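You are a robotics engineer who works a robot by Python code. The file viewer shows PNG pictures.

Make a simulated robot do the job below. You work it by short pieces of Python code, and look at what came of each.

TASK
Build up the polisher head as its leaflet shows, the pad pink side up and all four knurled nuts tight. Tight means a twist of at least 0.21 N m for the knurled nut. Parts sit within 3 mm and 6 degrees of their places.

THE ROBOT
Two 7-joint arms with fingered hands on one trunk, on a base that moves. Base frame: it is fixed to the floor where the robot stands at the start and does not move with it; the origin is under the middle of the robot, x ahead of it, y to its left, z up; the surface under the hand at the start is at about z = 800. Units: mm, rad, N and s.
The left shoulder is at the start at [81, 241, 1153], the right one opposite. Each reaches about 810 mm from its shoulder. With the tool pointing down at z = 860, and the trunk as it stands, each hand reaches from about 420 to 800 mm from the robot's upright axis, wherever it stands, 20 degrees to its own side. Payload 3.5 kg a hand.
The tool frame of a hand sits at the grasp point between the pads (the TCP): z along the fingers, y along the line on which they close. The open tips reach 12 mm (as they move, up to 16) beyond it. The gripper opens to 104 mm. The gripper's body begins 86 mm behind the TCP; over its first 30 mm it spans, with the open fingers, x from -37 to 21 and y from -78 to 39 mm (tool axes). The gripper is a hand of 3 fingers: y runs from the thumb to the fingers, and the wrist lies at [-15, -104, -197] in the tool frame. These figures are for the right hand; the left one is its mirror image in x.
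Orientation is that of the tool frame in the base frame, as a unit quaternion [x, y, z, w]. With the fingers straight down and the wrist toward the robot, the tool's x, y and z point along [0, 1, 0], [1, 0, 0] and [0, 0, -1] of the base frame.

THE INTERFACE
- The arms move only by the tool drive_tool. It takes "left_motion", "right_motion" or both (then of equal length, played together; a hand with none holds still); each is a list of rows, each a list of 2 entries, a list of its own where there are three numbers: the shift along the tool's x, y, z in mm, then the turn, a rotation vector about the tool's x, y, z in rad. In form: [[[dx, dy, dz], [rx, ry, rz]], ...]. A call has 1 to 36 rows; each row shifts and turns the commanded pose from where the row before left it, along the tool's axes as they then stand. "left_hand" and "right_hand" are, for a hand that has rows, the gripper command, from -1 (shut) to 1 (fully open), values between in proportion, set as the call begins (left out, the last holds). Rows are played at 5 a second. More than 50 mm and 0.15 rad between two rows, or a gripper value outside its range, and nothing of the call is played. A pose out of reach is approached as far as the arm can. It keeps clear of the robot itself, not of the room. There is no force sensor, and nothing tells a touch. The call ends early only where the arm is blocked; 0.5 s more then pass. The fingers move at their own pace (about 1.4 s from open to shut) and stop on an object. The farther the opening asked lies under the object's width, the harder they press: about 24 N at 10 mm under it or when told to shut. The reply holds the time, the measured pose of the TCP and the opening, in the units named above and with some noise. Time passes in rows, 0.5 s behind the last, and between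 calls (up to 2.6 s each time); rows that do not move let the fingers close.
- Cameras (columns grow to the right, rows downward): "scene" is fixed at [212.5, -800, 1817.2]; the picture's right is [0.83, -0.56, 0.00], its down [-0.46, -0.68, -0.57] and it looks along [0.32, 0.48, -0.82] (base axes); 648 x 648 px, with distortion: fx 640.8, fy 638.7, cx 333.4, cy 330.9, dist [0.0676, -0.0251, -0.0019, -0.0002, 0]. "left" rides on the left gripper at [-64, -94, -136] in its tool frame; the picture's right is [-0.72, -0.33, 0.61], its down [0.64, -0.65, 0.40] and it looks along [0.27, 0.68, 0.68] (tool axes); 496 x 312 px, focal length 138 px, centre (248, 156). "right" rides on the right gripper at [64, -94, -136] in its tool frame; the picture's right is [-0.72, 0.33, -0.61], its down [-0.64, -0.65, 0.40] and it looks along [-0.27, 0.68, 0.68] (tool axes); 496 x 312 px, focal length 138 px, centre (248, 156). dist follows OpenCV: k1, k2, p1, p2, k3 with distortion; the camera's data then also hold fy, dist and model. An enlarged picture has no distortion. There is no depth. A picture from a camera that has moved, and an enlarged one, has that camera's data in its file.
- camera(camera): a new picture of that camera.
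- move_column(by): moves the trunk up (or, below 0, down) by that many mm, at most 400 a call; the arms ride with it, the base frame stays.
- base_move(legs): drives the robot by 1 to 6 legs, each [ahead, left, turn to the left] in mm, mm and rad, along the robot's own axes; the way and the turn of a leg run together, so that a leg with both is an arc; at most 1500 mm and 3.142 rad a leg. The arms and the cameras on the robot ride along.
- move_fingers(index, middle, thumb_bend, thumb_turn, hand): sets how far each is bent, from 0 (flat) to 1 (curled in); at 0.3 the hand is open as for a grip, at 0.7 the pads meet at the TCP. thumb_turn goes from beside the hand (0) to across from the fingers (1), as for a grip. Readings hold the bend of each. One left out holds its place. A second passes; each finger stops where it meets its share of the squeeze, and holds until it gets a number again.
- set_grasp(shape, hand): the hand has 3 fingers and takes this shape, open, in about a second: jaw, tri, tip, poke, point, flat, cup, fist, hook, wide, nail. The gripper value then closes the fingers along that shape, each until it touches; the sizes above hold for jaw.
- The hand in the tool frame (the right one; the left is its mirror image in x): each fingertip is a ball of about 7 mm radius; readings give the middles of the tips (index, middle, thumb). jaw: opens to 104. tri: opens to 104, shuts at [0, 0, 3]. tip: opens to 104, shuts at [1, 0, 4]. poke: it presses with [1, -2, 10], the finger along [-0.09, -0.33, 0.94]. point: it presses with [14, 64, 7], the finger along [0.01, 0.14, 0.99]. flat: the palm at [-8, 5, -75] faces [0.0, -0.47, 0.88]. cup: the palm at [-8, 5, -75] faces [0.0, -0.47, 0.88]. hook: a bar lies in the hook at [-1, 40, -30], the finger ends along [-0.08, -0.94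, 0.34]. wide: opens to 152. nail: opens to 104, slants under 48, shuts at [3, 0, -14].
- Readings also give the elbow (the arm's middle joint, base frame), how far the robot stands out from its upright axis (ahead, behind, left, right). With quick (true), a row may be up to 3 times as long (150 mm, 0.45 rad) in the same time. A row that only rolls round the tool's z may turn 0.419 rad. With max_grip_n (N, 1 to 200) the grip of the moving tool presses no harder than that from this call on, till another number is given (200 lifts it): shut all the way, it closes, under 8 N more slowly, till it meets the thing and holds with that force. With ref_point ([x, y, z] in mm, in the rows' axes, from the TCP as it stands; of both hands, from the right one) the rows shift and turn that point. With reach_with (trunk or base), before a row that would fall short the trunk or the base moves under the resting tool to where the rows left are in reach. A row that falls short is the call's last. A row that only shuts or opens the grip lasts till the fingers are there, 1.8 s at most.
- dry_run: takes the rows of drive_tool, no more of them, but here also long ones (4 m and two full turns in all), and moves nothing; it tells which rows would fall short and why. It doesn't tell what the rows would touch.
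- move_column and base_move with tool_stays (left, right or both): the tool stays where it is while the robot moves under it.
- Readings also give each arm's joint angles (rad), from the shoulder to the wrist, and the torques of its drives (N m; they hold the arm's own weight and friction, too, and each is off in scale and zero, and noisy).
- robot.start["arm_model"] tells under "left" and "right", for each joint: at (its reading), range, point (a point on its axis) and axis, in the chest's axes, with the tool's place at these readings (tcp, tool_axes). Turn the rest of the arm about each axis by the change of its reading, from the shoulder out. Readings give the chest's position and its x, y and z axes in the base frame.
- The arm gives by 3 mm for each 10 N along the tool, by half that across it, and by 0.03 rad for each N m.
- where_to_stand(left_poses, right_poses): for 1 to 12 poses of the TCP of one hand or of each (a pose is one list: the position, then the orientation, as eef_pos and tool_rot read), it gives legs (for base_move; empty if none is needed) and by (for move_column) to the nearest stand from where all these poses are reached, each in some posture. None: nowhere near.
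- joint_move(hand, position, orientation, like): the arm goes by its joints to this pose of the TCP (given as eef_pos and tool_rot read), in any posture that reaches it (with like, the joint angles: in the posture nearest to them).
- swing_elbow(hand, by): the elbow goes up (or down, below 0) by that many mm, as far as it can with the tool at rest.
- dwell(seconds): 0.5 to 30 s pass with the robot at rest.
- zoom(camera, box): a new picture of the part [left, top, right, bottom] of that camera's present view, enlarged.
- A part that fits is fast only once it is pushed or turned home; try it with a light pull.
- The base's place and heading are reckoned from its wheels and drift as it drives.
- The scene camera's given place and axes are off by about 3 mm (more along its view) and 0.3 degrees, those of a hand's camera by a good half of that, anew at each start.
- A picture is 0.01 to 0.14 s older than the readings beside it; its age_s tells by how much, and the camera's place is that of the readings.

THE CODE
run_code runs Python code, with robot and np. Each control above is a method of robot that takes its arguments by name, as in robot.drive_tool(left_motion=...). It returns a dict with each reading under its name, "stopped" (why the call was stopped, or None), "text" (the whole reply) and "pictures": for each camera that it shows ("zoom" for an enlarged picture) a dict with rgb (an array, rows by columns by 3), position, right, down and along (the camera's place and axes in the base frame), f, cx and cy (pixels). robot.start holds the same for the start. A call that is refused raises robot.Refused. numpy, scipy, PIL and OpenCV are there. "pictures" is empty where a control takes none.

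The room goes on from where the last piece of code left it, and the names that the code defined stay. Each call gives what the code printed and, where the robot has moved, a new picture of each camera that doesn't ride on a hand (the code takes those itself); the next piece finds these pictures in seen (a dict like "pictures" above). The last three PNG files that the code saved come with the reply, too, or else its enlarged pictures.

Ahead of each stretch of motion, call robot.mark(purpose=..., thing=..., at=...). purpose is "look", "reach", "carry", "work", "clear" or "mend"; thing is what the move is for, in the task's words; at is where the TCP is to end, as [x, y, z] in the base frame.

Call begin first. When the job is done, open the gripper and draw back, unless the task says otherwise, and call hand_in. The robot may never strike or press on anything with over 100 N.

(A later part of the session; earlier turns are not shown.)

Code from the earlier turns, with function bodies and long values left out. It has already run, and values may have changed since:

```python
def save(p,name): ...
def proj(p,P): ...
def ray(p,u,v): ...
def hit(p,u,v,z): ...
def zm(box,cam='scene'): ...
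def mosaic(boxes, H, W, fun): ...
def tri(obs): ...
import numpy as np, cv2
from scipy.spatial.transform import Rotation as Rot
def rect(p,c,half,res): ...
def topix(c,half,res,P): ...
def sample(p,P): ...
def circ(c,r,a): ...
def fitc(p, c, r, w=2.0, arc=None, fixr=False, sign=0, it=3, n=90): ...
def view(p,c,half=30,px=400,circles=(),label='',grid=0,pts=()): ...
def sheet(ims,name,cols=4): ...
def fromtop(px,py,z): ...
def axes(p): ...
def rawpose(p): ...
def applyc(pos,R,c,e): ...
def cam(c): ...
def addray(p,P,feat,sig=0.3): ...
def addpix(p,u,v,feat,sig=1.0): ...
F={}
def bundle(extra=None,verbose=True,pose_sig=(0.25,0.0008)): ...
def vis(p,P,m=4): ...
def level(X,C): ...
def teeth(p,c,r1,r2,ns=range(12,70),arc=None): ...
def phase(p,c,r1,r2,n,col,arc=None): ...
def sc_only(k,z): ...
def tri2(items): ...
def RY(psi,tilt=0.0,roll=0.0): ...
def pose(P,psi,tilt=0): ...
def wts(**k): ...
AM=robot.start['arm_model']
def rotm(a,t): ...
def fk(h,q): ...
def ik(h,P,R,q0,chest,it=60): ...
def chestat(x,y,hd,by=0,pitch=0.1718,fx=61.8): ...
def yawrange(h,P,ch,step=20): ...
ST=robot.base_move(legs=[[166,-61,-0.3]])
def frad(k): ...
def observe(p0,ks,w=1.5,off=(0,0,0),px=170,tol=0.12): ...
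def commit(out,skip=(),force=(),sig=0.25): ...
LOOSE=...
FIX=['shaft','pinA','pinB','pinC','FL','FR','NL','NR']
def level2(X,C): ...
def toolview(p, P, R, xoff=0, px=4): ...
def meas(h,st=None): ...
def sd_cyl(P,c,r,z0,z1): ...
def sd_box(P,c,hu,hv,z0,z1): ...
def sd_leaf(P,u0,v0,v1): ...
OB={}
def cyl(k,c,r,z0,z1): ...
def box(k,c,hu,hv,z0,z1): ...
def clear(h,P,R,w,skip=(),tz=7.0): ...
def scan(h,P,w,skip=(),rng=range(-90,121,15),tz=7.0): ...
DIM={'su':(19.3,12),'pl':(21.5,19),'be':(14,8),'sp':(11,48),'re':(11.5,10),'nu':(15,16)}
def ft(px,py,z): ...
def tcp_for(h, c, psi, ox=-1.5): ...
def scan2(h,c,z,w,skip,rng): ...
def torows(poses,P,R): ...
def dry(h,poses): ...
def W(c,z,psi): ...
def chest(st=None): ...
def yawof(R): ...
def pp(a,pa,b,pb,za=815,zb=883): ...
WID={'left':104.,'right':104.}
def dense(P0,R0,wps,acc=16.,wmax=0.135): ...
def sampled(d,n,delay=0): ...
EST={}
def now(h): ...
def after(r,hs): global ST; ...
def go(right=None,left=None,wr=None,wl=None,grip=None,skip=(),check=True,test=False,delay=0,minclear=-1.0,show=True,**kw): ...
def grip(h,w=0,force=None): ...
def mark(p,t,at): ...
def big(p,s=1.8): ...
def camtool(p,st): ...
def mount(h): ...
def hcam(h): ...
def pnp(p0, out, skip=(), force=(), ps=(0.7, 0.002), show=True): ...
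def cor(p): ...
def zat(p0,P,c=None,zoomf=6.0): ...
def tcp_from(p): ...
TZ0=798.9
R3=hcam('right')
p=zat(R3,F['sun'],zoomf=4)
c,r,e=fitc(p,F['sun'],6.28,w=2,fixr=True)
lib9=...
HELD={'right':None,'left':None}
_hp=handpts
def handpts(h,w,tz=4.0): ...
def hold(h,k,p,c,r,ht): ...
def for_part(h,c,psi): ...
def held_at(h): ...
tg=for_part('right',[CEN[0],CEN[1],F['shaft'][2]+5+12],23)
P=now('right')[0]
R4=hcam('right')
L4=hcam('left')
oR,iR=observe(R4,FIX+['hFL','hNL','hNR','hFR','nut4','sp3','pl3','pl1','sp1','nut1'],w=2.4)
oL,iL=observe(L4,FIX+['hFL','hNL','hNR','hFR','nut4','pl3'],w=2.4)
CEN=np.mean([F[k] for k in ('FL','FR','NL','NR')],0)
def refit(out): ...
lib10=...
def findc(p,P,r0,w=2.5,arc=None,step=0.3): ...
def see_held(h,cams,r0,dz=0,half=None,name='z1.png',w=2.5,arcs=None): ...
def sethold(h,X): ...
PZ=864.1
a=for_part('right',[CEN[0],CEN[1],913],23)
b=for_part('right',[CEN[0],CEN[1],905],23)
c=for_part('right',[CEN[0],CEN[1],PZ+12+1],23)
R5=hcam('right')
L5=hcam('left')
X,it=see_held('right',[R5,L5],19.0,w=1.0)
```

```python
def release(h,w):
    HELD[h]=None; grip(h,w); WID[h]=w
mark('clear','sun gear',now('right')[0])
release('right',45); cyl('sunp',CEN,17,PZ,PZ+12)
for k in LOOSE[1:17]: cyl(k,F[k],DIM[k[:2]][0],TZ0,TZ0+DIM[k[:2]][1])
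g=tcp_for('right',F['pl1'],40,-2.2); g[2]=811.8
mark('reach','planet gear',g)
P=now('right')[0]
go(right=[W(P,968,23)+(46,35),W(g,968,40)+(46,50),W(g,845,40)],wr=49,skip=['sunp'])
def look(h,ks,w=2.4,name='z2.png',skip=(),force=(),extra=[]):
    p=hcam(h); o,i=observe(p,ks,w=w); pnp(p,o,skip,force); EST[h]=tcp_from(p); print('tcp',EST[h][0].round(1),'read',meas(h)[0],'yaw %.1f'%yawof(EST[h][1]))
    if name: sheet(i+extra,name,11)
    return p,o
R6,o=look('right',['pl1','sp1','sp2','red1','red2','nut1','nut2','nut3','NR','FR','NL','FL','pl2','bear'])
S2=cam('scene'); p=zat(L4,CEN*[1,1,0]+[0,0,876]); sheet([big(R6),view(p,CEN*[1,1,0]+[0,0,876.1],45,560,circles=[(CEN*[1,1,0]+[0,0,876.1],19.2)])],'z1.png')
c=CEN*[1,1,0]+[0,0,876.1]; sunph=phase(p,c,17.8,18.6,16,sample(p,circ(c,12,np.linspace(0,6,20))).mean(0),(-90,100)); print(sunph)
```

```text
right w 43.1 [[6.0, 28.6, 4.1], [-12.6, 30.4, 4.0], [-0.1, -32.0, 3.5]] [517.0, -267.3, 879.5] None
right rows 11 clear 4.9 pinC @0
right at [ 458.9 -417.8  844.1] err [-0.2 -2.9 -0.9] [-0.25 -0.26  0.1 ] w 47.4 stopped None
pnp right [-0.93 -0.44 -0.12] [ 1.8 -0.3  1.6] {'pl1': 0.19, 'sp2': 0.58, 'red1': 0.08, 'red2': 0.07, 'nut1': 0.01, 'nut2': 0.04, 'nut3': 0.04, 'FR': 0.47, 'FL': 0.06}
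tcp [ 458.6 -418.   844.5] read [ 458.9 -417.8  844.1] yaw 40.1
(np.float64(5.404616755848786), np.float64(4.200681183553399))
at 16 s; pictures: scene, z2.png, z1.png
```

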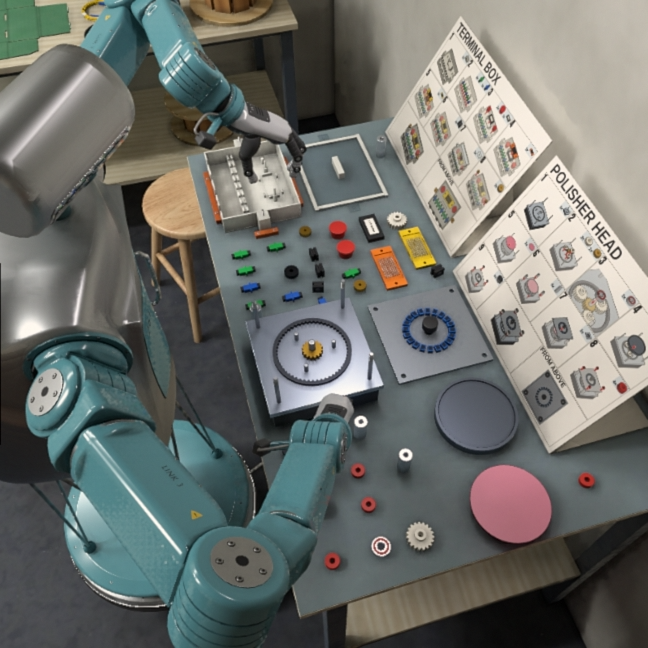

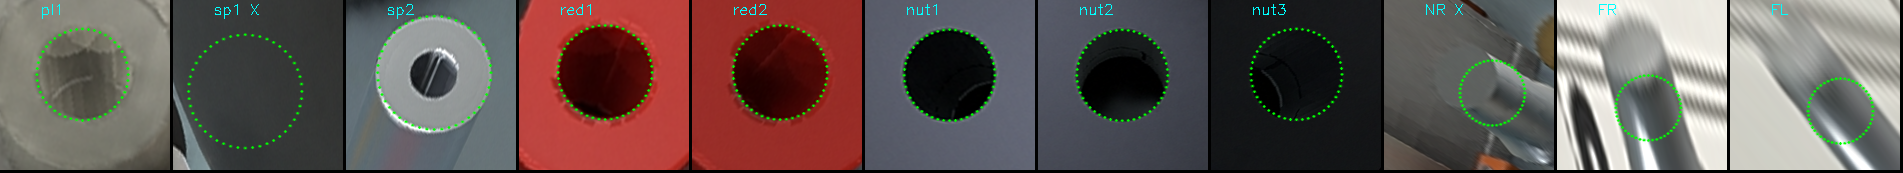

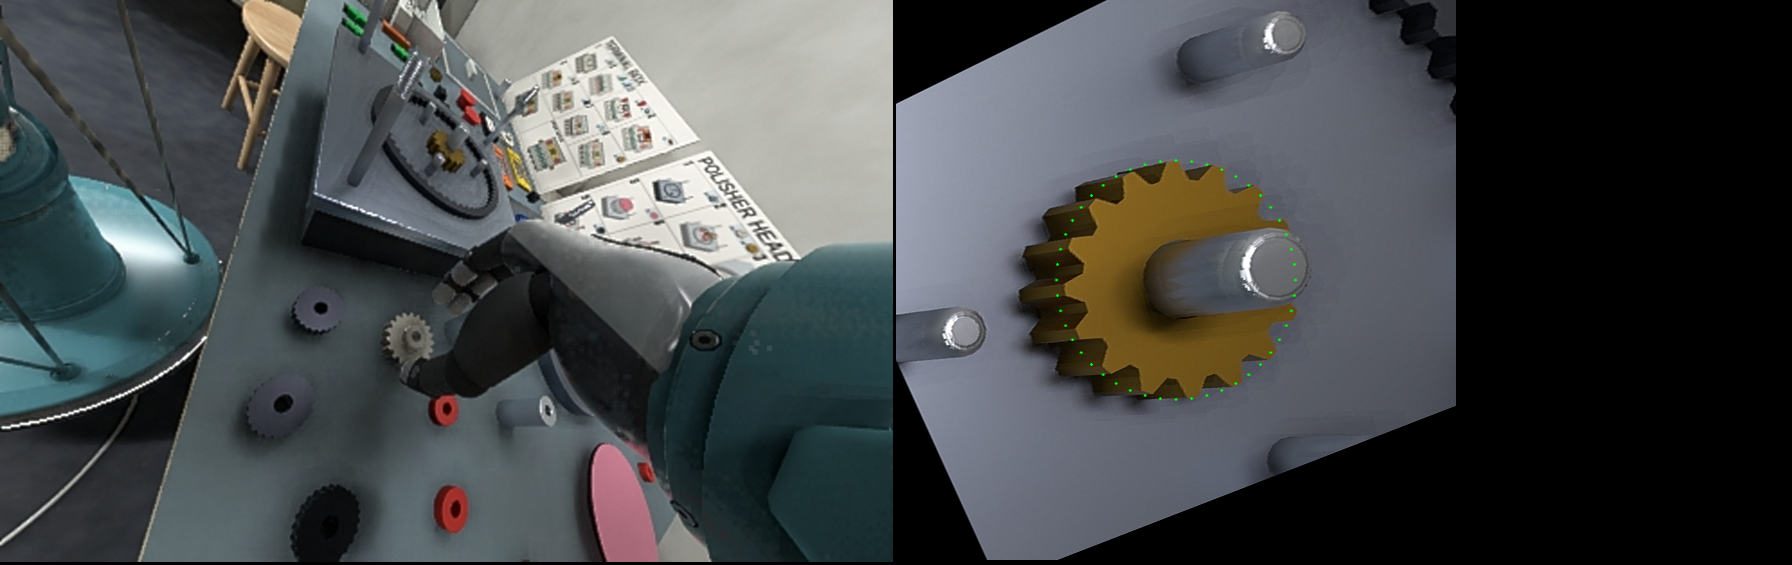

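```python
_obs=observe
def observe(p0,ks,**kw):
    cor(p0); ks=[k for k in ks if (p0['position'][2]-F[k][2])/np.linalg.norm(p0['position']-F[k])>0.35]
    return _obs(p0,ks,**kw)
def pick(h,k,g,psi,force,r0,R_,ht,name='z3.png',v=25,skip=()):
    go(**{h:[(g,RY(psi),v)]},skip=[k]+list(skip))
    grip(h,0,force)
    p0=hcam(h); p=zat(p0,F[k]); c,r,e=findc(p,F[k],r0,4); print('r %.2f e %.2f'%(r,e))
    sheet([view(p,F[k],R_+10,450,circles=[(c,r0)])],name); hold(h,k,p0,c,R_,ht); EST[h]=tcp_from(p0); return p0,p,c
p0,p,c=pick('right','pl1',g,40,12,4.3,19.5,19)
tg=for_part('right',F['pinB']+[0,0,5+19],47)
mark('carry','planet gear',tg[0])
P=now('right')[0]
go(right=[W(P,972,40)+(46,35),W(tg[0],972,47)+(46,35),tg+(30,)])
def lcam(ref):
    p=cam(ref['cam']); p['fix']=ref['fix']; return cor(p)
R7,o=look('right',FIX+['nut4','sp3','pl3','sp1','nut1','hNL','hFL'])
X,it=see_held('right',[R7,lcam(L4)],4.3); print('off',(X-F['pinB']).round(2))
```

```text
right rows 3 clear 7.8 base @2
right at [ 460.  -414.   813.5] err [0.9 0.9 1.7] [0.05 0.1  0.2 ] w 47.4 stopped None
right w 34.3 [[5.8, 22.7, 4.7], [-11.2, 24.5, 4.3], [0.0, -24.8, 3.8]] [460.1, -414.2, 813.8] None
r 4.28 e 0.13
held pl1 [-2.5   0.31 -5.92] tcp [ 459.2 -414.7  812.3]
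right rows 11 clear 5.0 pinB @10
right at [ 553.1 -278.   902.3] err [-0.4 -0.4  0.4] [-0.13  0.3   0.08] w 32.3 stopped None
pnp right [ 0.47 -0.66 -0.12] [ 0.1 -0.8 -0.4] {'shaft': 0.19, 'pinA': 0.4, 'pinC': 0.08, 'FR': 0.1, 'NL': 0.11, 'nut4': 0.02, 'sp3': 0.18, 'pl3': 0.0}
tcp [ 553.2 -277.4  902.4] read [ 553.1 -278.   902.3] yaw 47.1
right [ 555.38 -279.    908.32] r 4.33 e 0.04
left [ 555.52 -278.88  908.32] r 4.32 e 0.05
pred [ 555.26 -278.89  908.32] tri [ 555.53 -278.98  908.17] gap [np.float64(0.02), np.float64(0.02)]
off [2.000e-02 1.400e-01 2.439e+01]
at 20 s; pictures: scene, z3.png, z2.png, z1.png
```

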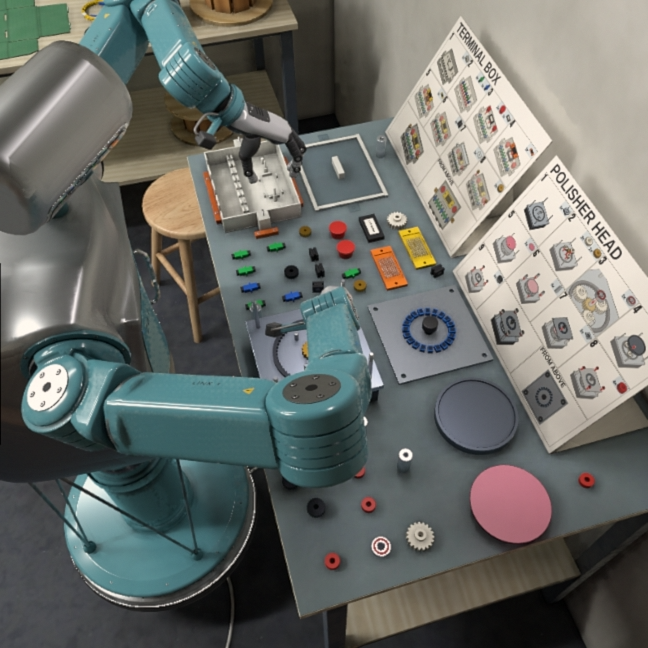

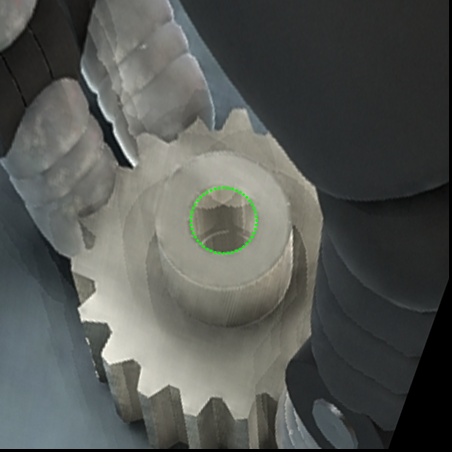

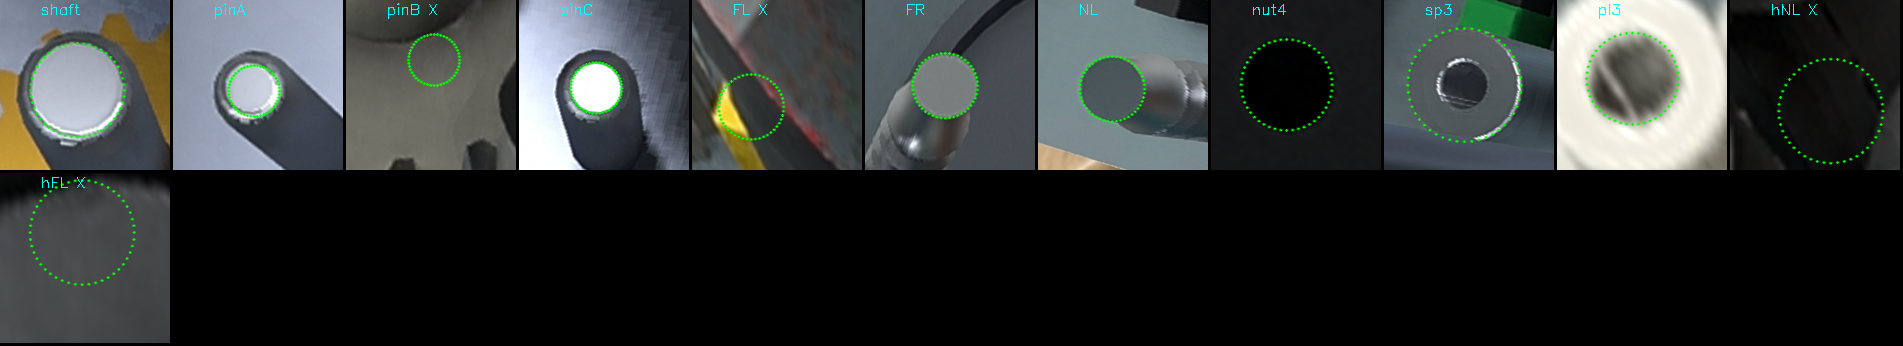

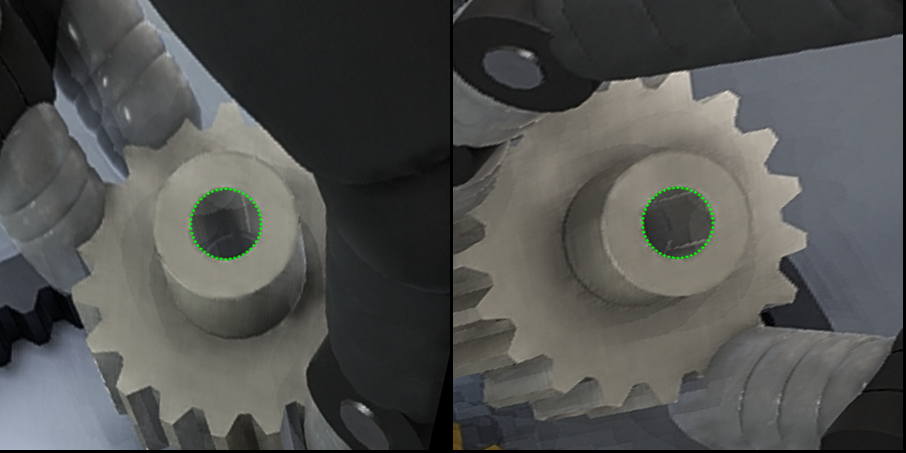

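```python
def lower(h,X,xy,ztop,psi,skip,first=3,v=10,minclear=-1.0):
    sethold(h,X); z=X[2]
    ws=[]
    if np.hypot(*(X-xy)[:2])>0.5: ws.append(for_part(h,[xy[0],xy[1],z-2],psi)+(4,0))
    ws+=[for_part(h,[xy[0],xy[1],max(z-10,ztop+.5)],psi)+(6,0),for_part(h,[xy[0],xy[1],ztop],psi)+(v,)]
    go(**{h:ws},skip=skip,minclear=minclear)
lower('right',X,F['pinB'],PZ+19+2,47,['pinB'])
p=zat(L4,F['pinB']); c,r,e=findc(p,F['pinB']+[0,0,1.3],8.7,2); print(c-F['pinB'],r,e)
sheet([view(p,F['pinB']+[0,0,1.3],35,500,circles=[(c,8.7)])],'z1.png'); print(ST['right_fingertips'])
```

```text
right rows 4 clear -3.2 ring @3
Traceback (most recent call last):
  File "code36", line 8, in <module>
    lower('right',X,F['pinB'],PZ+19+2,47,['pinB'])
    ~~~~~^^^^^^^^^^^^^^^^^^^^^^^^^^^^^^^^^^^^^^^^^
  File "code36", line 7, in lower
    go(**{h:ws},skip=skip,minclear=minclear)
    ~~^^^^^^^^^^^^^^^^^^^^^^^^^^^^^^^^^^^^^^
Exception: too close: right (np.float64(-3.1675487674219314), 'ring')
at 20 s; pictures: none, as the robot has not moved
```

```python
def sd_ring(P):
    r=np.hypot(P[:,0]-CEN[0],P[:,1]-CEN[1]); d=np.stack([np.abs(r-65.5)-4.5,np.abs(P[:,2]-867.8)-3.8],1); return np.linalg.norm(np.maximum(d,0),axis=1)+np.minimum(d.max(1),0)
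OB['ring']=sd_ring
H=HELD['right']
for dz in (2,3,4,5):
    t=for_part('right',[*F['pinB'][:2],PZ+19+dz],47); HELD['right']=None
    print(dz,clear('right',*t,34,['pinB']),clear('right',*t,41,['pinB'])); HELD['right']=H
```

```text
2 (np.float64(-3.41312598890191), 'ring') (np.float64(-3.467548767421931), 'ring')
3 (np.float64(-2.4245086911306943), 'ring') (np.float64(-2.467548767421931), 'ring')
4 (np.float64(-1.431965698243256), 'ring') (np.float64(-1.4675487674219312), 'ring')
5 (np.float64(-0.43722526093035174), 'ring') (np.float64(-0.4675487674219312), 'ring')
at 20 s; pictures: none, as the robot has not moved
```

```python
mark('carry','planet gear',for_part('right',[*F['pinB'][:2],PZ+19+5.5],47)[0])
lower('right',X,F['pinB'],PZ+19+5.5,47,['pinB'])
p=zat(L4,F['pinB']); c,r,e=findc(p,F['pinB']+[0,0,4.8],4.3,2); print(c-F['pinB'],r,e)
im=view(p,F['pinB']+[0,0,4.8],35,500,circles=[(c,4.3)])
assert np.hypot(*(c-F['pinB'])[:2])<1.5
mark('clear','planet gear',now('right')[0])
release('right',44); cyl('plB',F['pinB'],19.5,PZ,PZ+12); cyl('plBh',F['pinB'],9,PZ,PZ+19)
p=zat(L4,F['pinB']); c,r,e=findc(p,F['pinB']+[0,0,-0.6],8.7,2); print(c-F['pinB'],r,e)
sheet([im,view(p,F['pinB']+[0,0,-0.6],35,500,circles=[(c,8.7)])],'z1.png')
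for k,rng in (('pinA',range(-20,70,5)),):
    print(k,scan2('right',F[k],PZ+2+13.2,41,[k],rng))
print('L pinC',scan2('left',F['pinC'],PZ+2+13.2,41,['pinC'],range(-90,0,5)))
print('pl2',scan2('right',F['pl2'],812,48,['pl2'],range(-20,70,5)))
```

```text
right rows 4 clear 0.1 ring @3
right at [ 553.7 -278.3  884.4] err [ 0.5 -0.8  1.6] [ 0.38 -0.27  0.29] w 31.8 stopped None
[ 0.44264732 -0.82105776  4.8       ] 4.326472907729153 0.04209284504019992
right w 43.3 [[5.7, 29.9, 4.4], [-11.7, 30.3, 2.1], [1.2, -29.6, 3.0]] [554.0, -278.6, 884.1] None
[-0.16502591 -0.69359838 -0.6       ] 8.798873570741081 0.0954959684802861
pinA -20:-3 -15:-2 -10:-2 -5:-1 0:1 5:2 10:1 15:-1 20:-2 25:-3 30:-3 35:-3 40:-3 45:-3 50:-3 55:-3 60:-3 65:-3
L pinC -90:-3 -85:-3 -80:-3 -75:-3 -70:-3 -65:-3 -60:-3 -55:-2 -50:-1 -45:1 -40:2 -35:1 -30:-1 -25:-2 -20:-2 -15:-3 -10:-3 -5:-4
pl2 -20:11 -15:11 -10:11 -5:12 0:13 5:15 10:17 15:19 20:21 25:24 30:26 35:29 40:32 45:34 50:37 55:40 60:43 65:45
at 23 s; pictures: scene, z1.png
```

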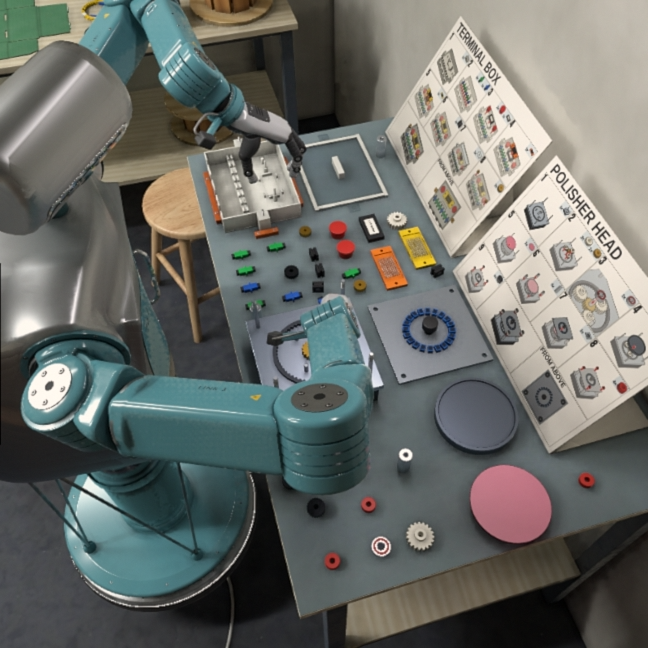

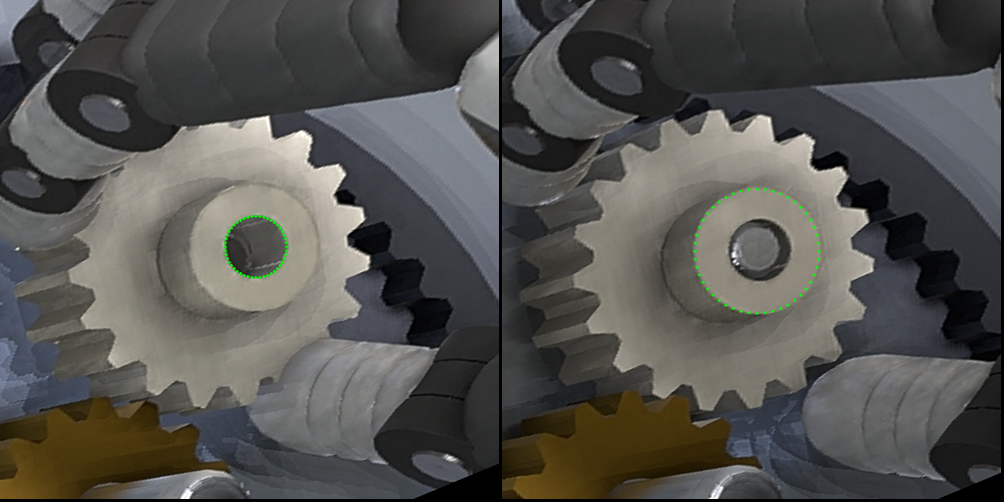

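```python
g=tcp_for('right',F['pl2'],10,-2.4); g[2]=811.5
mark('reach','planet gear',g)
P=now('right')[0]
go(right=[W(P,925,47)+(46,25),W([500,-350],935,35)+(46,60),W(g,900,10)+(46,50),W(g,845,10)],wr=50)
R8,o=look('right',['pl2','sp1','sp2','red1','red2','red3','nut1','nut2','nut3','bear','red4'])
p0,p,c=pick('right','pl2',g,10,12,4.3,19.5,19)
tg=for_part('right',F['pinA']+[0,0,5+19],5)
mark('carry','planet gear',tg[0])
P=now('right')[0]
go(right=[W(P,900,10)+(46,50),W([497,-400],928,8)+(46,50),W(tg[0],928,5)+(46,18),tg+(30,)])
R9,o=look('right',FIX+['nut4','sp3','pl3','sp1','nut1','hNL','hFL'])
X,it=see_held('right',[R9,lcam(L4)],4.3); print('off',(X-F['pinA']).round(2))
```

```text
right rows 13 clear 9.5 ring @0
right at [ 488.3 -613.4  843.9] err [-2.9  2.2 -1.1] [-0.2   0.47 -0.02] w 49.7 stopped None
pnp right [-0.64  0.31 -0.41] [-0.9  0.  -0.9] {'pl2': 0.19, 'sp1': 0.23, 'red1': 0.16, 'red2': 0.08, 'red3': 0.05, 'nut3': 0.04, 'bear': 0.28}
tcp [ 488.1 -612.4  843.9] read [ 488.3 -613.4  843.9] yaw 9.9
right rows 3 clear 15.3 bear @2
right at [ 493.  -616.4  813. ] err [ 1.8 -0.8  1.5] [-0.06 -0.25 -0.02] w 49.9 stopped None
right w 36.9 [[6.2, 24.3, 4.0], [-11.1, 23.5, 4.3], [-0.1, -30.1, 3.4]] [493.0, -616.8, 813.0] None
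r 4.32 e 0.05
held pl2 [-1.71 -0.74 -6.24] tcp [ 494.7 -616.2  812. ]
right rows 14 clear 5.0 pinA @13
right hand would fall short: row 12, 13 (row 12: joint 1, 2 at its end (1 is at the shoulder); short by 23.0 mm and 0.0 rad; another posture of the arm reaches the last pose; with reach_with the robot looks for a place from which the rows are in reach)
right fingertips at the last pose, as now bent (base frame): [[530.0, -219.0, 899.0], [530.0, -236.0, 899.0], [477.0, -230.0, 900.0]]
Traceback (most recent call last):
  File "code39", line 11, in <module>
    go(right=[W(P,900,10)+(46,50),W([497,-400],928,8)+(46,50),W(tg[0],928,5)+(46,18),tg+(30,)])
    ~~^^^^^^^^^^^^^^^^^^^^^^^^^^^^^^^^^^^^^^^^^^^^^^^^^^^^^^^^^^^^^^^^^^^^^^^^^^^^^^^^^^^^^^^^^
Exception: short
at 28 s; pictures: scene, z2.png, z3.png
```

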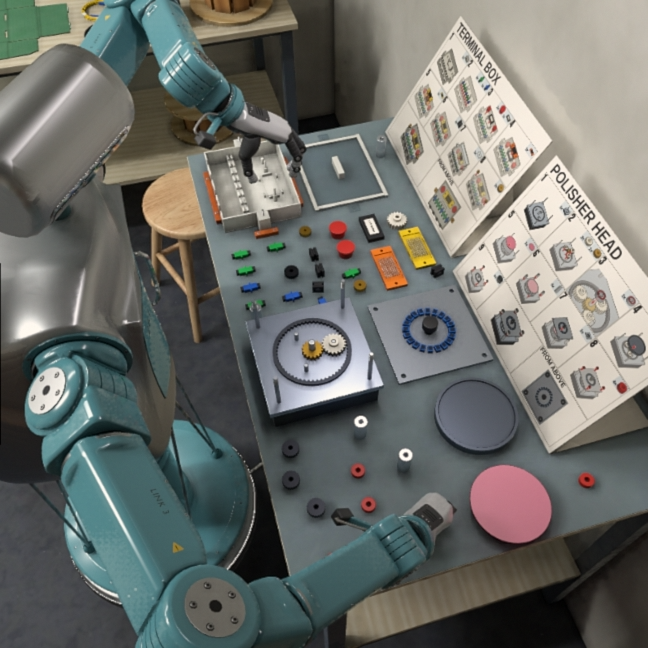

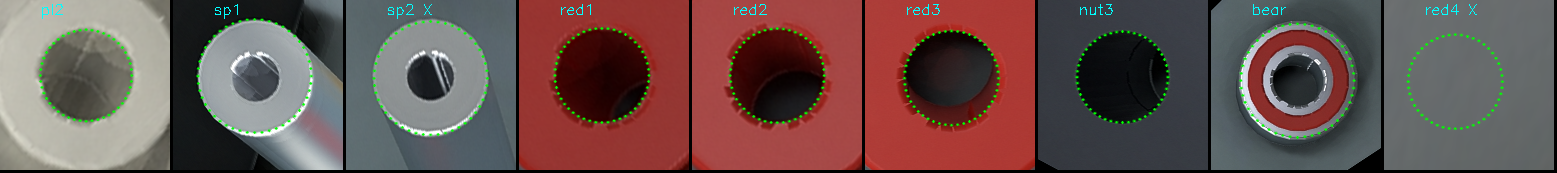

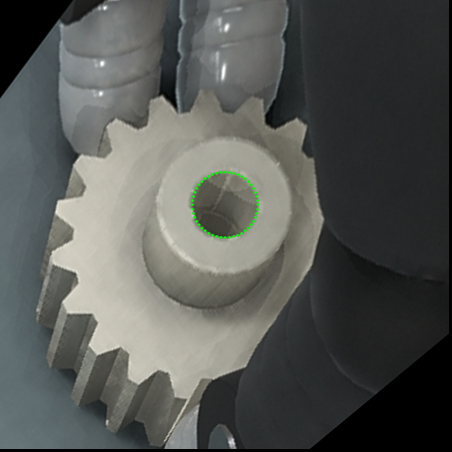

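```python
for psi in (24,43):
    tg=for_part('right',F['pinA']+[0,0,5+19],psi); P=now('right')[0]
    go(right=[W(P,900,10)+(46,50),W([497,-400],928,psi-5)+(46,50),W(tg[0],928,psi)+(46,18),tg+(30,),W(tg[0],882,psi),W(tg[0],930,psi)],test=True,check=False)
    H=HELD['right']; t=for_part('right',[*F['pinA'][:2],PZ+19+5],psi); HELD['right']=None; print(clear('right',*t,36,['pinA']),clear('right',*t,43,['pinA'])); HELD['right']=H
```

```text
right hand would fall short: row 12, 13 (row 12: joint 1, 2 at its end (1 is at the shoulder); short by 11.0 mm and 0.0 rad; another posture of the arm reaches the last pose; with reach_with the robot looks for a place from which the rows are in reach)
right fingertips at the last pose, as now bent (base frame): [[526.0, -212.0, 928.0], [532.0, -228.0, 928.0], [479.0, -240.0, 929.0]]
(np.float64(-0.11524950886149554), 'ring') (np.float64(-0.8274719610209225), 'ring')
every row is in reach
right fingertips at the last pose, as now bent (base frame): [[519.0, -206.0, 928.0], [530.0, -220.0, 928.0], [484.0, -248.0, 928.0]]
(np.float64(-0.9377287932235276), 'ring') (np.float64(-0.9377287932235276), 'ring')
at 28 s; pictures: scene
```

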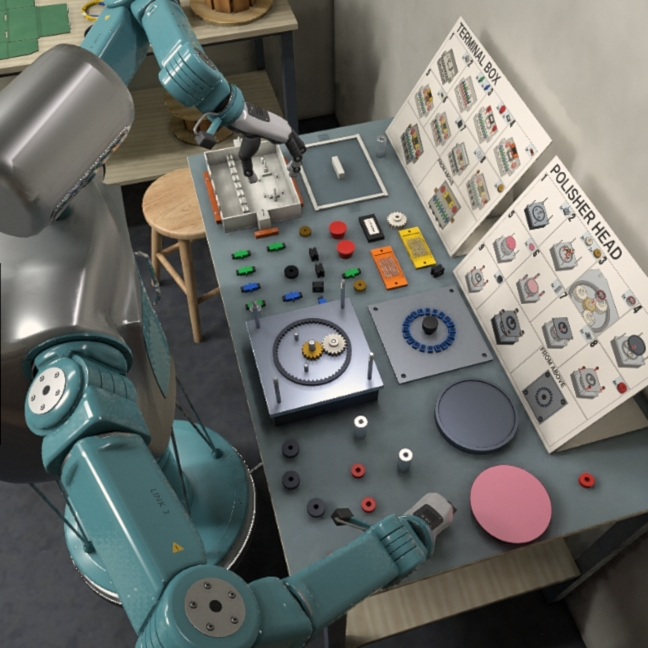

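```python
psi=43; tg=for_part('right',F['pinA']+[0,0,5+19],psi); P=now('right')[0]
mark('carry','planet gear',tg[0])
go(right=[W(P,900,10)+(46,50),W([497,-400],928,psi-5)+(46,50),W(tg[0],928,psi)+(46,18),tg+(30,)])
R9,o=look('right',['shaft','pinC','FL','FR','NL','NR','nut4','sp3','pl3','sp1','nut1','hNL','hFL'])
X,it=see_held('right',[R9,lcam(L4)],4.3); print('off',(X-F['pinA']).round(2),ST['right_joint angles'])
```

```text
right rows 14 clear 5.0 pinA @13
right at [ 506.4 -225.7  902.3] err [-1.9  1.4  0.8] [ 0.42 -0.18  0.08] w 31.5 stopped None
pnp right [-0.98 -0.52  0.31] [-0.5  0.4  1.3] {'FR': 0.09, 'NL': 0.02, 'nut4': 0.06, 'sp3': 0.06}
tcp [ 506.1 -226.   901.3] read [ 506.4 -225.7  902.3] yaw 43.1
right [ 507.29 -229.12  907.49] r 4.32 e 0.03
left [ 507.46 -228.94  907.49] r 4.35 e 0.06
pred [ 506.76 -227.81  907.49] tri [ 507.48 -229.09  907.27] gap [np.float64(0.01), np.float64(0.01)]
off [-1.45 -0.21 23.52] [-1.115, 2.56, 1.066, 2.33, 0.909, -0.702, 1.021]
at 31 s; pictures: scene, z2.png, z1.png
```

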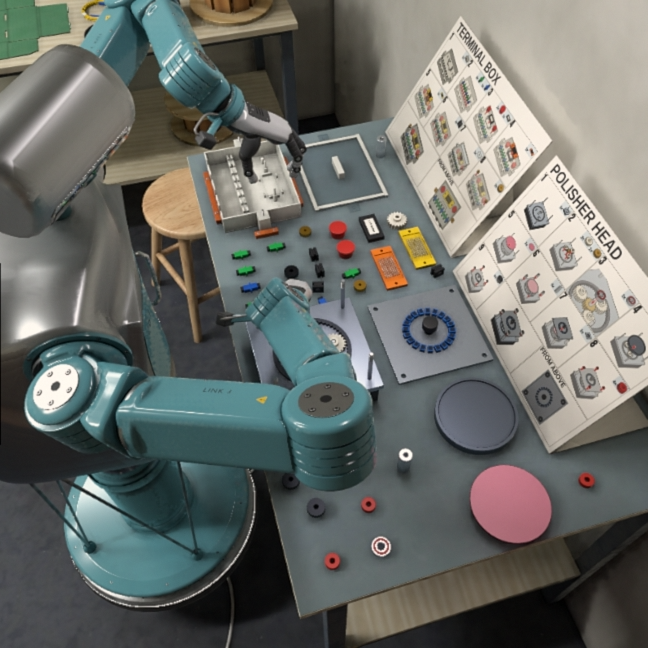

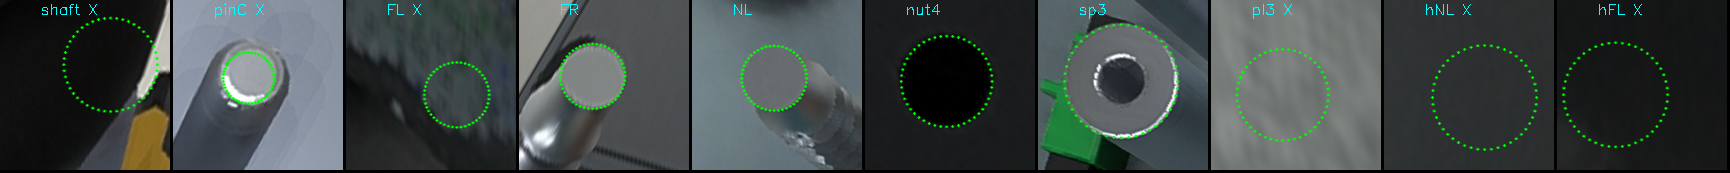

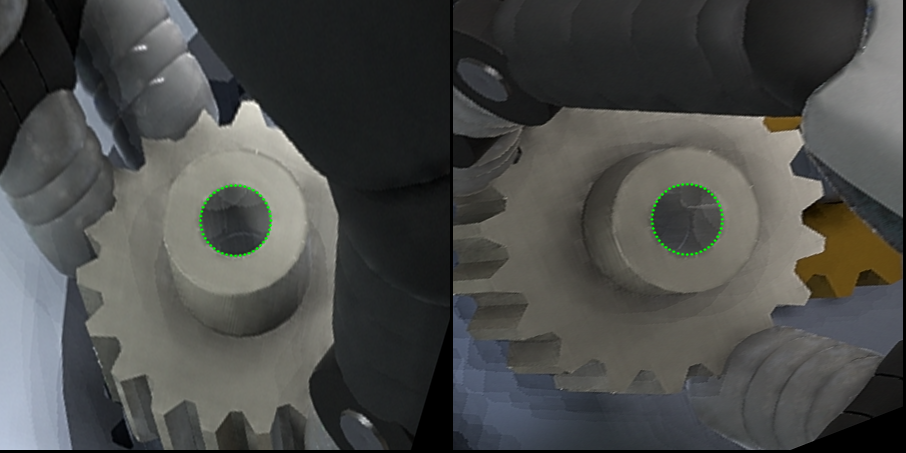

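```python
lower('right',X,F['pinA'],PZ+19+5.8,43,['pinA'])
p=zat(L4,F['pinA']); c,r,e=findc(p,F['pinA']+[0,0,5.2],4.3,2); print(c-F['pinA'],r,e)
im=view(p,F['pinA']+[0,0,5.2],35,500,circles=[(c,4.3)])
assert np.hypot(*(c-F['pinA'])[:2])<1.5
mark('clear','planet gear',now('right')[0])
release('right',45); cyl('plA',F['pinA'],19.5,PZ,PZ+12); cyl('plAh',F['pinA'],9,PZ,PZ+19)
p=zat(L4,F['pinA']); c,r,e=findc(p,F['pinA']+[0,0,-0.6],8.7,2); print(c-F['pinA'],r,e)
sheet([im,view(p,F['pinA']+[0,0,-0.6],35,500,circles=[(c,8.7)])],'z1.png')
print('bear',scan2('right',F['bear'],810.5,40,['bear'],range(-20,90,10)))
cyl('plCh',F['pinC'],9,PZ,PZ+19)
print('bear@',scan2('right',CEN,889,34,['shaft'],range(-20,100,5)))
del OB['plCh']
```

```text
right rows 4 clear 0.1 ring @3
right hand would fall short: row 4 (row 4: joint 1, 2 at its end (1 is at the shoulder); short by 6.0 mm and 0.0 rad; another posture of the arm reaches the last pose; with reach_with the robot looks for a place from which the rows are in reach)
right fingertips at the last pose, as now bent (base frame): [[518.0, -208.0, 880.0], [530.0, -221.0, 880.0], [487.0, -247.0, 882.0]]
Traceback (most recent call last):
  File "code42", line 2, in <module>
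    lower('right',X,F['pinA'],PZ+19+5.8,43,['pinA'])
    ~~~~~^^^^^^^^^^^^^^^^^^^^^^^^^^^^^^^^^^^^^^^^^^^
  File "code36", line 7, in lower
    go(**{h:ws},skip=skip,minclear=minclear)
    ~~^^^^^^^^^^^^^^^^^^^^^^^^^^^^^^^^^^^^^^
Exception: short
at 31 s; pictures: scene
```

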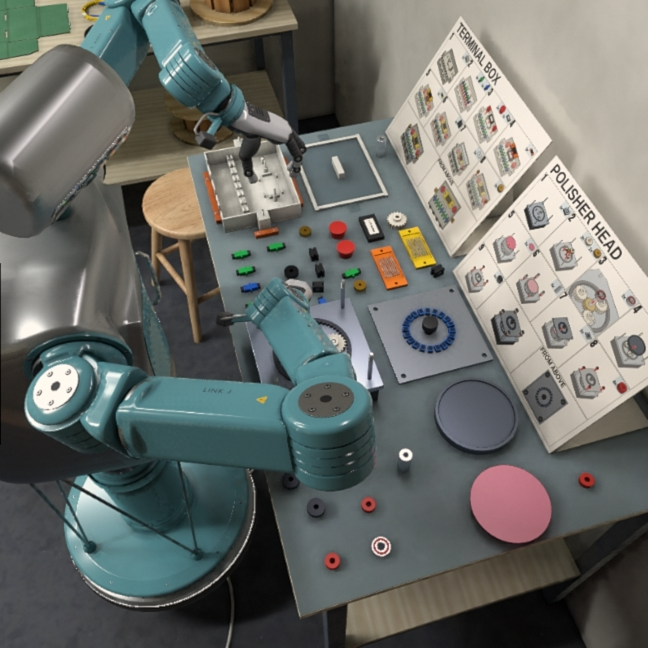

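```python
def selfmotion(h,q,P,R,ch,steps=40,d=0.06):
    cp,cR=ch; Pc=cR.T@(P-cp); Rc=cR.T@R; lo,hi=np.array(AM[h]['range']).T; out=[]
    for sgn in (1,-1):
        x=np.array(q,float); prev=None; o=[]
        for s in range(steps):
            for k in range(6):
                p,r,ax,pt=fk(h,x); J=np.vstack([np.cross(ax,p-pt).T/300,ax.T]); e=np.concatenate([(Pc-p)/300,Rot.from_matrix(Rc@r.T).as_rotvec()]); x=x+np.linalg.pinv(J)@e
            m=np.minimum(x-lo,hi-x); o.append((x.copy(),m.min(),int(m.argmin())+1,cp+cR@pt[3]))
            n=np.linalg.svd(J)[2][-1]
            if prev is None: n=n*np.sign(n[np.abs(n).argmax()])*sgn
            elif n@prev<0: n=-n
            prev=n; x=x+d*n
        out=out+o if sgn==1 else o[::-1]+out
    return out
for x,m,j,el in selfmotion('right',ST['right_joint angles'],*meas('right'),chest(),30,0.1)[::2]: print(x.round(2),round(m,2),j,el.round())
print(ST['right_elbow'])
```

```text
[-0.51  3.24  0.4   2.32 -0.61 -0.43  3.04] -0.68 2 [ 374. -362. 1366.]
[-0.54  3.18  0.43  2.32 -0.5  -0.39  2.9 ] -0.62 2 [ 376. -380. 1362.]
[-0.56  3.13  0.46  2.32 -0.38 -0.37  2.75] -0.57 2 [ 376. -396. 1357.]
[-0.58  3.09  0.49  2.32 -0.26 -0.35  2.6 ] -0.52 2 [ 377. -410. 1352.]
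[-0.61  3.04  0.52  2.32 -0.14 -0.34  2.45] -0.48 2 [ 377. -422. 1347.]
[-0.63  3.    0.55  2.32 -0.02 -0.34  2.3 ] -0.44 2 [ 378. -434. 1341.]
[-0.66  2.97  0.57  2.32  0.11 -0.34  2.16] -0.4 2 [ 378. -446. 1335.]
[-0.68  2.93  0.6   2.32  0.23 -0.35  2.01] -0.36 2 [ 378. -457. 1328.]
[-0.71  2.89  0.64  2.32  0.35 -0.36  1.86] -0.32 2 [ 377. -469. 1320.]
[-0.75  2.84  0.68  2.32  0.47 -0.39  1.71] -0.28 2 [ 377. -482. 1310.]
[-0.79  2.8   0.72  2.32  0.58 -0.42  1.57] -0.23 2 [ 376. -495. 1299.]
[-0.84  2.75  0.77  2.32  0.68 -0.46  1.43] -0.18 2 [ 375. -508. 1285.]
[-0.9   2.69  0.84  2.32  0.77 -0.52  1.3 ] -0.13 2 [ 373. -523. 1267.]
[-0.98  2.64  0.92  2.32  0.84 -0.58  1.17] -0.07 2 [ 371. -537. 1247.]
[-1.06  2.58  1.01  2.32  0.89 -0.66  1.07] -0.02 2 [ 368. -549. 1224.]
[-1.11  2.56  1.07  2.32  0.91 -0.7   1.02] 0.01 2 [ 366. -555. 1212.]
[-1.22  2.52  1.17  2.32  0.95 -0.78  0.93] -0.06 1 [ 363. -564. 1187.]
[-1.33  2.49  1.29  2.32  0.97 -0.86  0.85] -0.17 1 [ 358. -570. 1161.]
[-1.44  2.47  1.41  2.32  0.98 -0.94  0.78] -0.29 1 [ 354. -573. 1135.]
[-1.56  2.46  1.53  2.32  0.98 -1.02  0.71] -0.41 1 [ 349. -574. 1109.]
[-1.68  2.46  1.65  2.32  0.97 -1.11  0.65] -0.53 1 [ 344. -572. 1083.]
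[-1.8   2.47  1.78  2.32  0.97 -1.19  0.58] -0.64 1 [ 339. -567. 1057.]
[-1.91  2.5   1.9   2.32  0.95 -1.27  0.52] -0.76 1 [ 333. -559. 1032.]
[-2.02  2.54  2.02  2.32  0.93 -1.36  0.46] -0.87 1 [ 327. -548. 1006.]
[-2.13  2.59  2.13  2.32  0.9  -1.44  0.39] -0.98 1 [ 321. -534.  981.]
[-2.23  2.65  2.24  2.32  0.87 -1.53  0.32] -1.08 1 [ 315. -516.  957.]
[-2.33  2.72  2.34  2.32  0.83 -1.62  0.24] -1.18 1 [ 308. -494.  935.]
[-2.41  2.8   2.43  2.32  0.78 -1.71  0.15] -1.26 1 [ 302. -469.  915.]
[-2.49  2.89  2.51  2.32  0.72 -1.79  0.06] -1.34 1 [ 296. -441.  898.]
[-2.55  2.99  2.59  2.32  0.65 -1.87 -0.04] -1.4 1 [ 290. -411.  885.]
[367.3, -556.1, 1208.7]
at 31 s; pictures: none, as the robot has not moved
```

```python
sethold('right',X); psi=62
tg=for_part('right',F['pinA']+[0,0,3.5+19],psi)
mark('carry','planet gear',tg[0])
go(right=[tg],check=True,skip=['pinA'])
R9,o=look('right',['shaft','pinC','FL','FR','NL','NR','nut4','sp3','pl3','sp1','nut1'])
X,it=see_held('right',[R9,lcam(L4)],4.3); print('off',(X-F['pinA']).round(2),ST['right_joint angles'])
H=HELD['right']; t=for_part('right',[*F['pinA'][:2],PZ+19+5.8],psi); HELD['right']=None; print(clear('right',*t,36,['pinA']),clear('right',*t,43,['pinA'])); HELD['right']=H
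print(dry('right',[t]))
```

```text
right rows 6 clear 12.5 sunp @5
right at [ 507.3 -227.4  901.8] err [ 0.6 -1.   1.6] [ 0.06  0.22 -0.13] w 31.5 stopped None
pnp right [-0.76 -1.52  0.29] [-1.1  0.1  0.9] {'pinC': 0.16, 'NL': 0.11, 'nut4': 0.11, 'sp3': 0.23}
tcp [ 507.3 -228.1  901.4] read [ 507.3 -227.4  901.8] yaw 61.9
right [ 509.59 -230.5   907.38] r 4.32 e 0.04
left [ 509.61 -230.82  907.38] r 4.33 e 0.13
pred [ 509.61 -230.53  907.38] tri [ 509.52 -230.61  907.59] gap [np.float64(0.09), np.float64(0.09)]
off [ 0.59 -1.74 23.83] [-1.091, 2.566, 1.007, 2.196, 1.356, -0.478, 0.319]
(np.float64(0.07409201506845875), 'ring') (np.float64(0.07409201506845875), 'ring')
every row is in reach
at 33 s; pictures: scene, z2.png, z1.png
```

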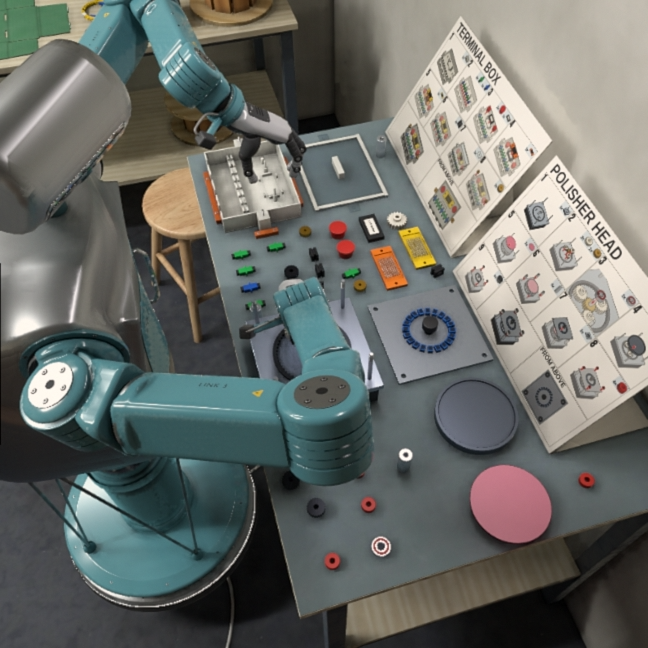

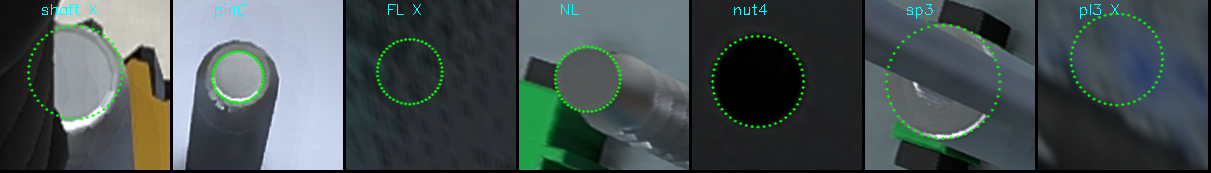

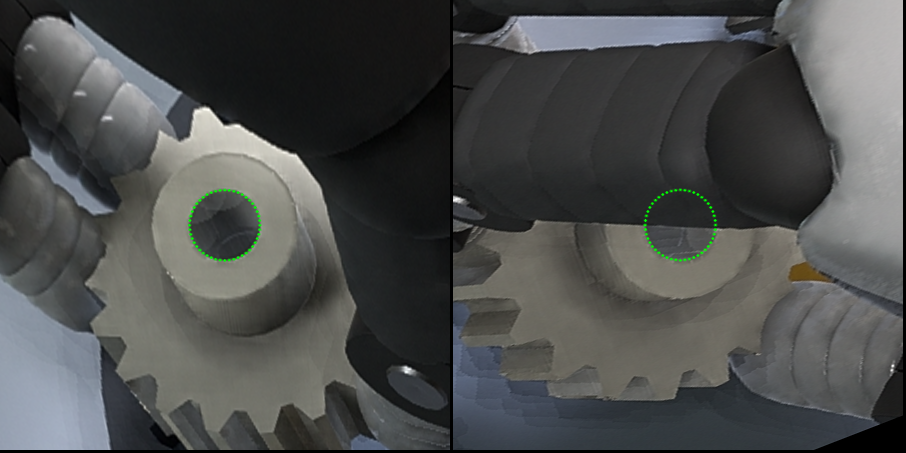

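```python
lower('right',X,F['pinA'],PZ+19+5.3,62,['pinA'])
R9,o=look('right',['pinC','NL','nut4','sp3','FR'],name=None)
X,it=see_held('right',[R9],4.3); print('off',(X-F['pinA']).round(2),ST['right_joint angles'],ST['right_fingertips'])
```

```text
right rows 4 clear -0.6 ring @3
right at [ 505.8 -225.4  884.4] err [-1.   1.   2.2] [ 0.   -0.47 -0.13] w 31.5 stopped None
pnp right [-0.94 -0.53  0.91] [ 0.5 -0.2  0.8] {'pinC': 0.13, 'NL': 0.04, 'nut4': 0.1, 'sp3': 0.26}
tcp [ 506.2 -226.2  885.2] read [ 505.8 -225.4  884.4] yaw 61.9
right [ 508.39 -228.82  891.44] r 4.33 e 0.04
pred [ 508.35 -228.72  891.44]
off [-0.54  0.06  7.69] [-1.148, 2.557, 1.033, 2.204, 1.251, -0.503, 0.375] [[6.2, 20.9, 4.1], [-10.9, 20.7, 3.8], [-0.6, -27.5, 3.3]]
at 34 s; pictures: scene, z1.png
```

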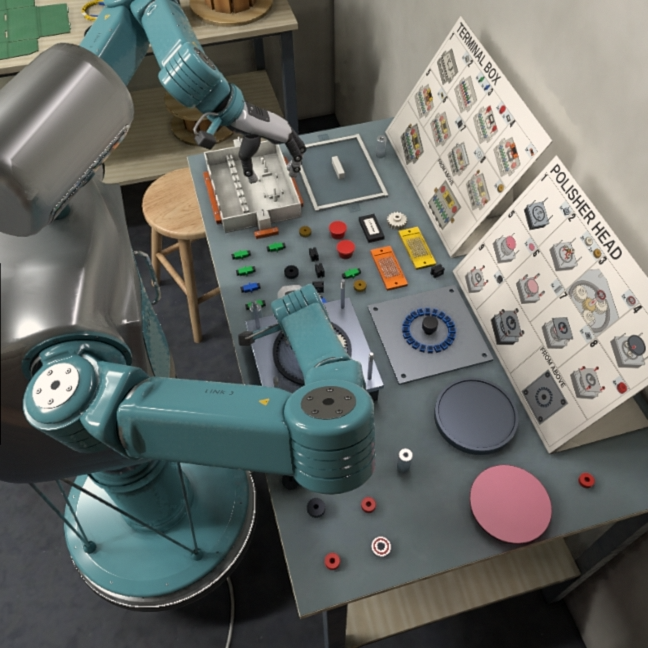

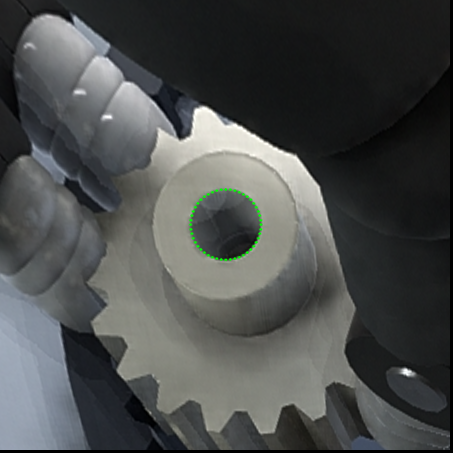

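```python
mark('clear','planet gear',now('right')[0])
release('right',45); cyl('plA',F['pinA'],19.5,PZ,PZ+12); cyl('plAh',F['pinA'],9,PZ,PZ+19)
R9=hcam('right'); p=zat(R9,F['pinA']); sheet([view(p,F['pinA']+[0,0,-0.6],35,500,circles=[(F['pinA']+[0,0,-0.6],8.7)])],'z1.png')
print('bear',scan2('right',F['bear'],810.5,40,['bear'],range(-20,90,10)))
cyl('plCh',F['pinC'],9,PZ,PZ+19)
print('bear@',scan2('right',CEN,889,34,['shaft'],range(-20,100,5)))
del OB['plCh']
ch=chest()
def fkw(h,q,ch):
    p,r,ax,pt=fk(h,q); return ch[0]+ch[1]@p,ch[1]@r,ch[0]+ch[1]@pt[3]
q0=ik('right',[505,-330,990],RY(55),np.array(ST['right_joint angles']),ch)[0]; print(q0.round(2))
for seed in ([0.9,0.9,0.0,1.8,0.5,-1.0,0.5],[1.6,1.0,-1.0,1.9,1.0,-0.8,0.5]):
    q1,e,m,el=ik('right',[433,-596,930],RY(30),np.array(seed),ch); print(q1.round(2),e,m,el.round())
    for t in np.linspace(0,1,6):
        p,r,el=fkw('right',q0+(q1-q0)*t,ch); print('  ',p.round(),r[:,2].round(2),el.round())
```

```text
right w 45.3 [[5.8, 30.5, 3.8], [-10.9, 27.9, 3.8], [-0.5, -30.6, 3.0]] [505.1, -227.3, 883.3] None
bear -20:31 -10:31 0:32 10:34 20:29 30:24 40:21 50:18 60:18 70:19 80:18
bear@ -20:0 -15:1 -10:-0 -5:-2 0:-2 5:-2 10:-2 15:-1 20:0 25:2 30:1 35:0 40:-1 45:-1 50:-1 55:-0 60:1 65:2 70:1 75:-1 80:-2 85:-2 90:-2 95:-1
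[-0.77  2.21  0.96  2.22  1.93 -0.66 -0.19]
[-0.04  1.23  0.4   1.95  1.67 -1.31 -0.59] 0.00181082891316845 0.5660743066792406 [  83. -615. 1057.]
   [ 505. -330.  990.] [ 0. -0. -1.] [ 257. -607. 1257.]
   [ 513. -425. 1003.] [ 0.05 -0.09 -0.99] [ 198. -625. 1243.]
   [ 498. -506. 1007.] [ 0.06 -0.14 -0.99] [ 146. -635. 1213.]
   [ 472. -563.  994.] [ 0.04 -0.14 -0.99] [ 107. -636. 1169.]
   [ 447. -594.  967.] [ 0.02 -0.09 -1.  ] [  85. -629. 1115.]
   [ 433. -596.  930.] [-0.  0. -1.] [  83. -615. 1057.]
[ 1.27  1.67 -1.21  1.95  1.97 -0.91 -0.7 ] 1.2739002662780316e-05 0.5664435274380328 [  74. -628. 1162.]
   [ 505. -330.  990.] [ 0. -0. -1.] [ 257. -607. 1257.]
   [ 504. -453. 1001.] [ 0.02 -0.16 -0.99] [ 188. -611. 1282.]
   [ 475. -547. 1008.] [ 0.   -0.2  -0.98] [ 123. -613. 1274.]
   [ 443. -598.  993.] [-0.   -0.15 -0.99] [  79. -616. 1240.]
   [ 428. -610.  962.] [ 0.   -0.07 -1.  ] [  63. -621. 1198.]
   [ 433. -596.  930.] [-0. -0. -1.] [  74. -628. 1162.]
at 36 s; pictures: scene, z1.png
```

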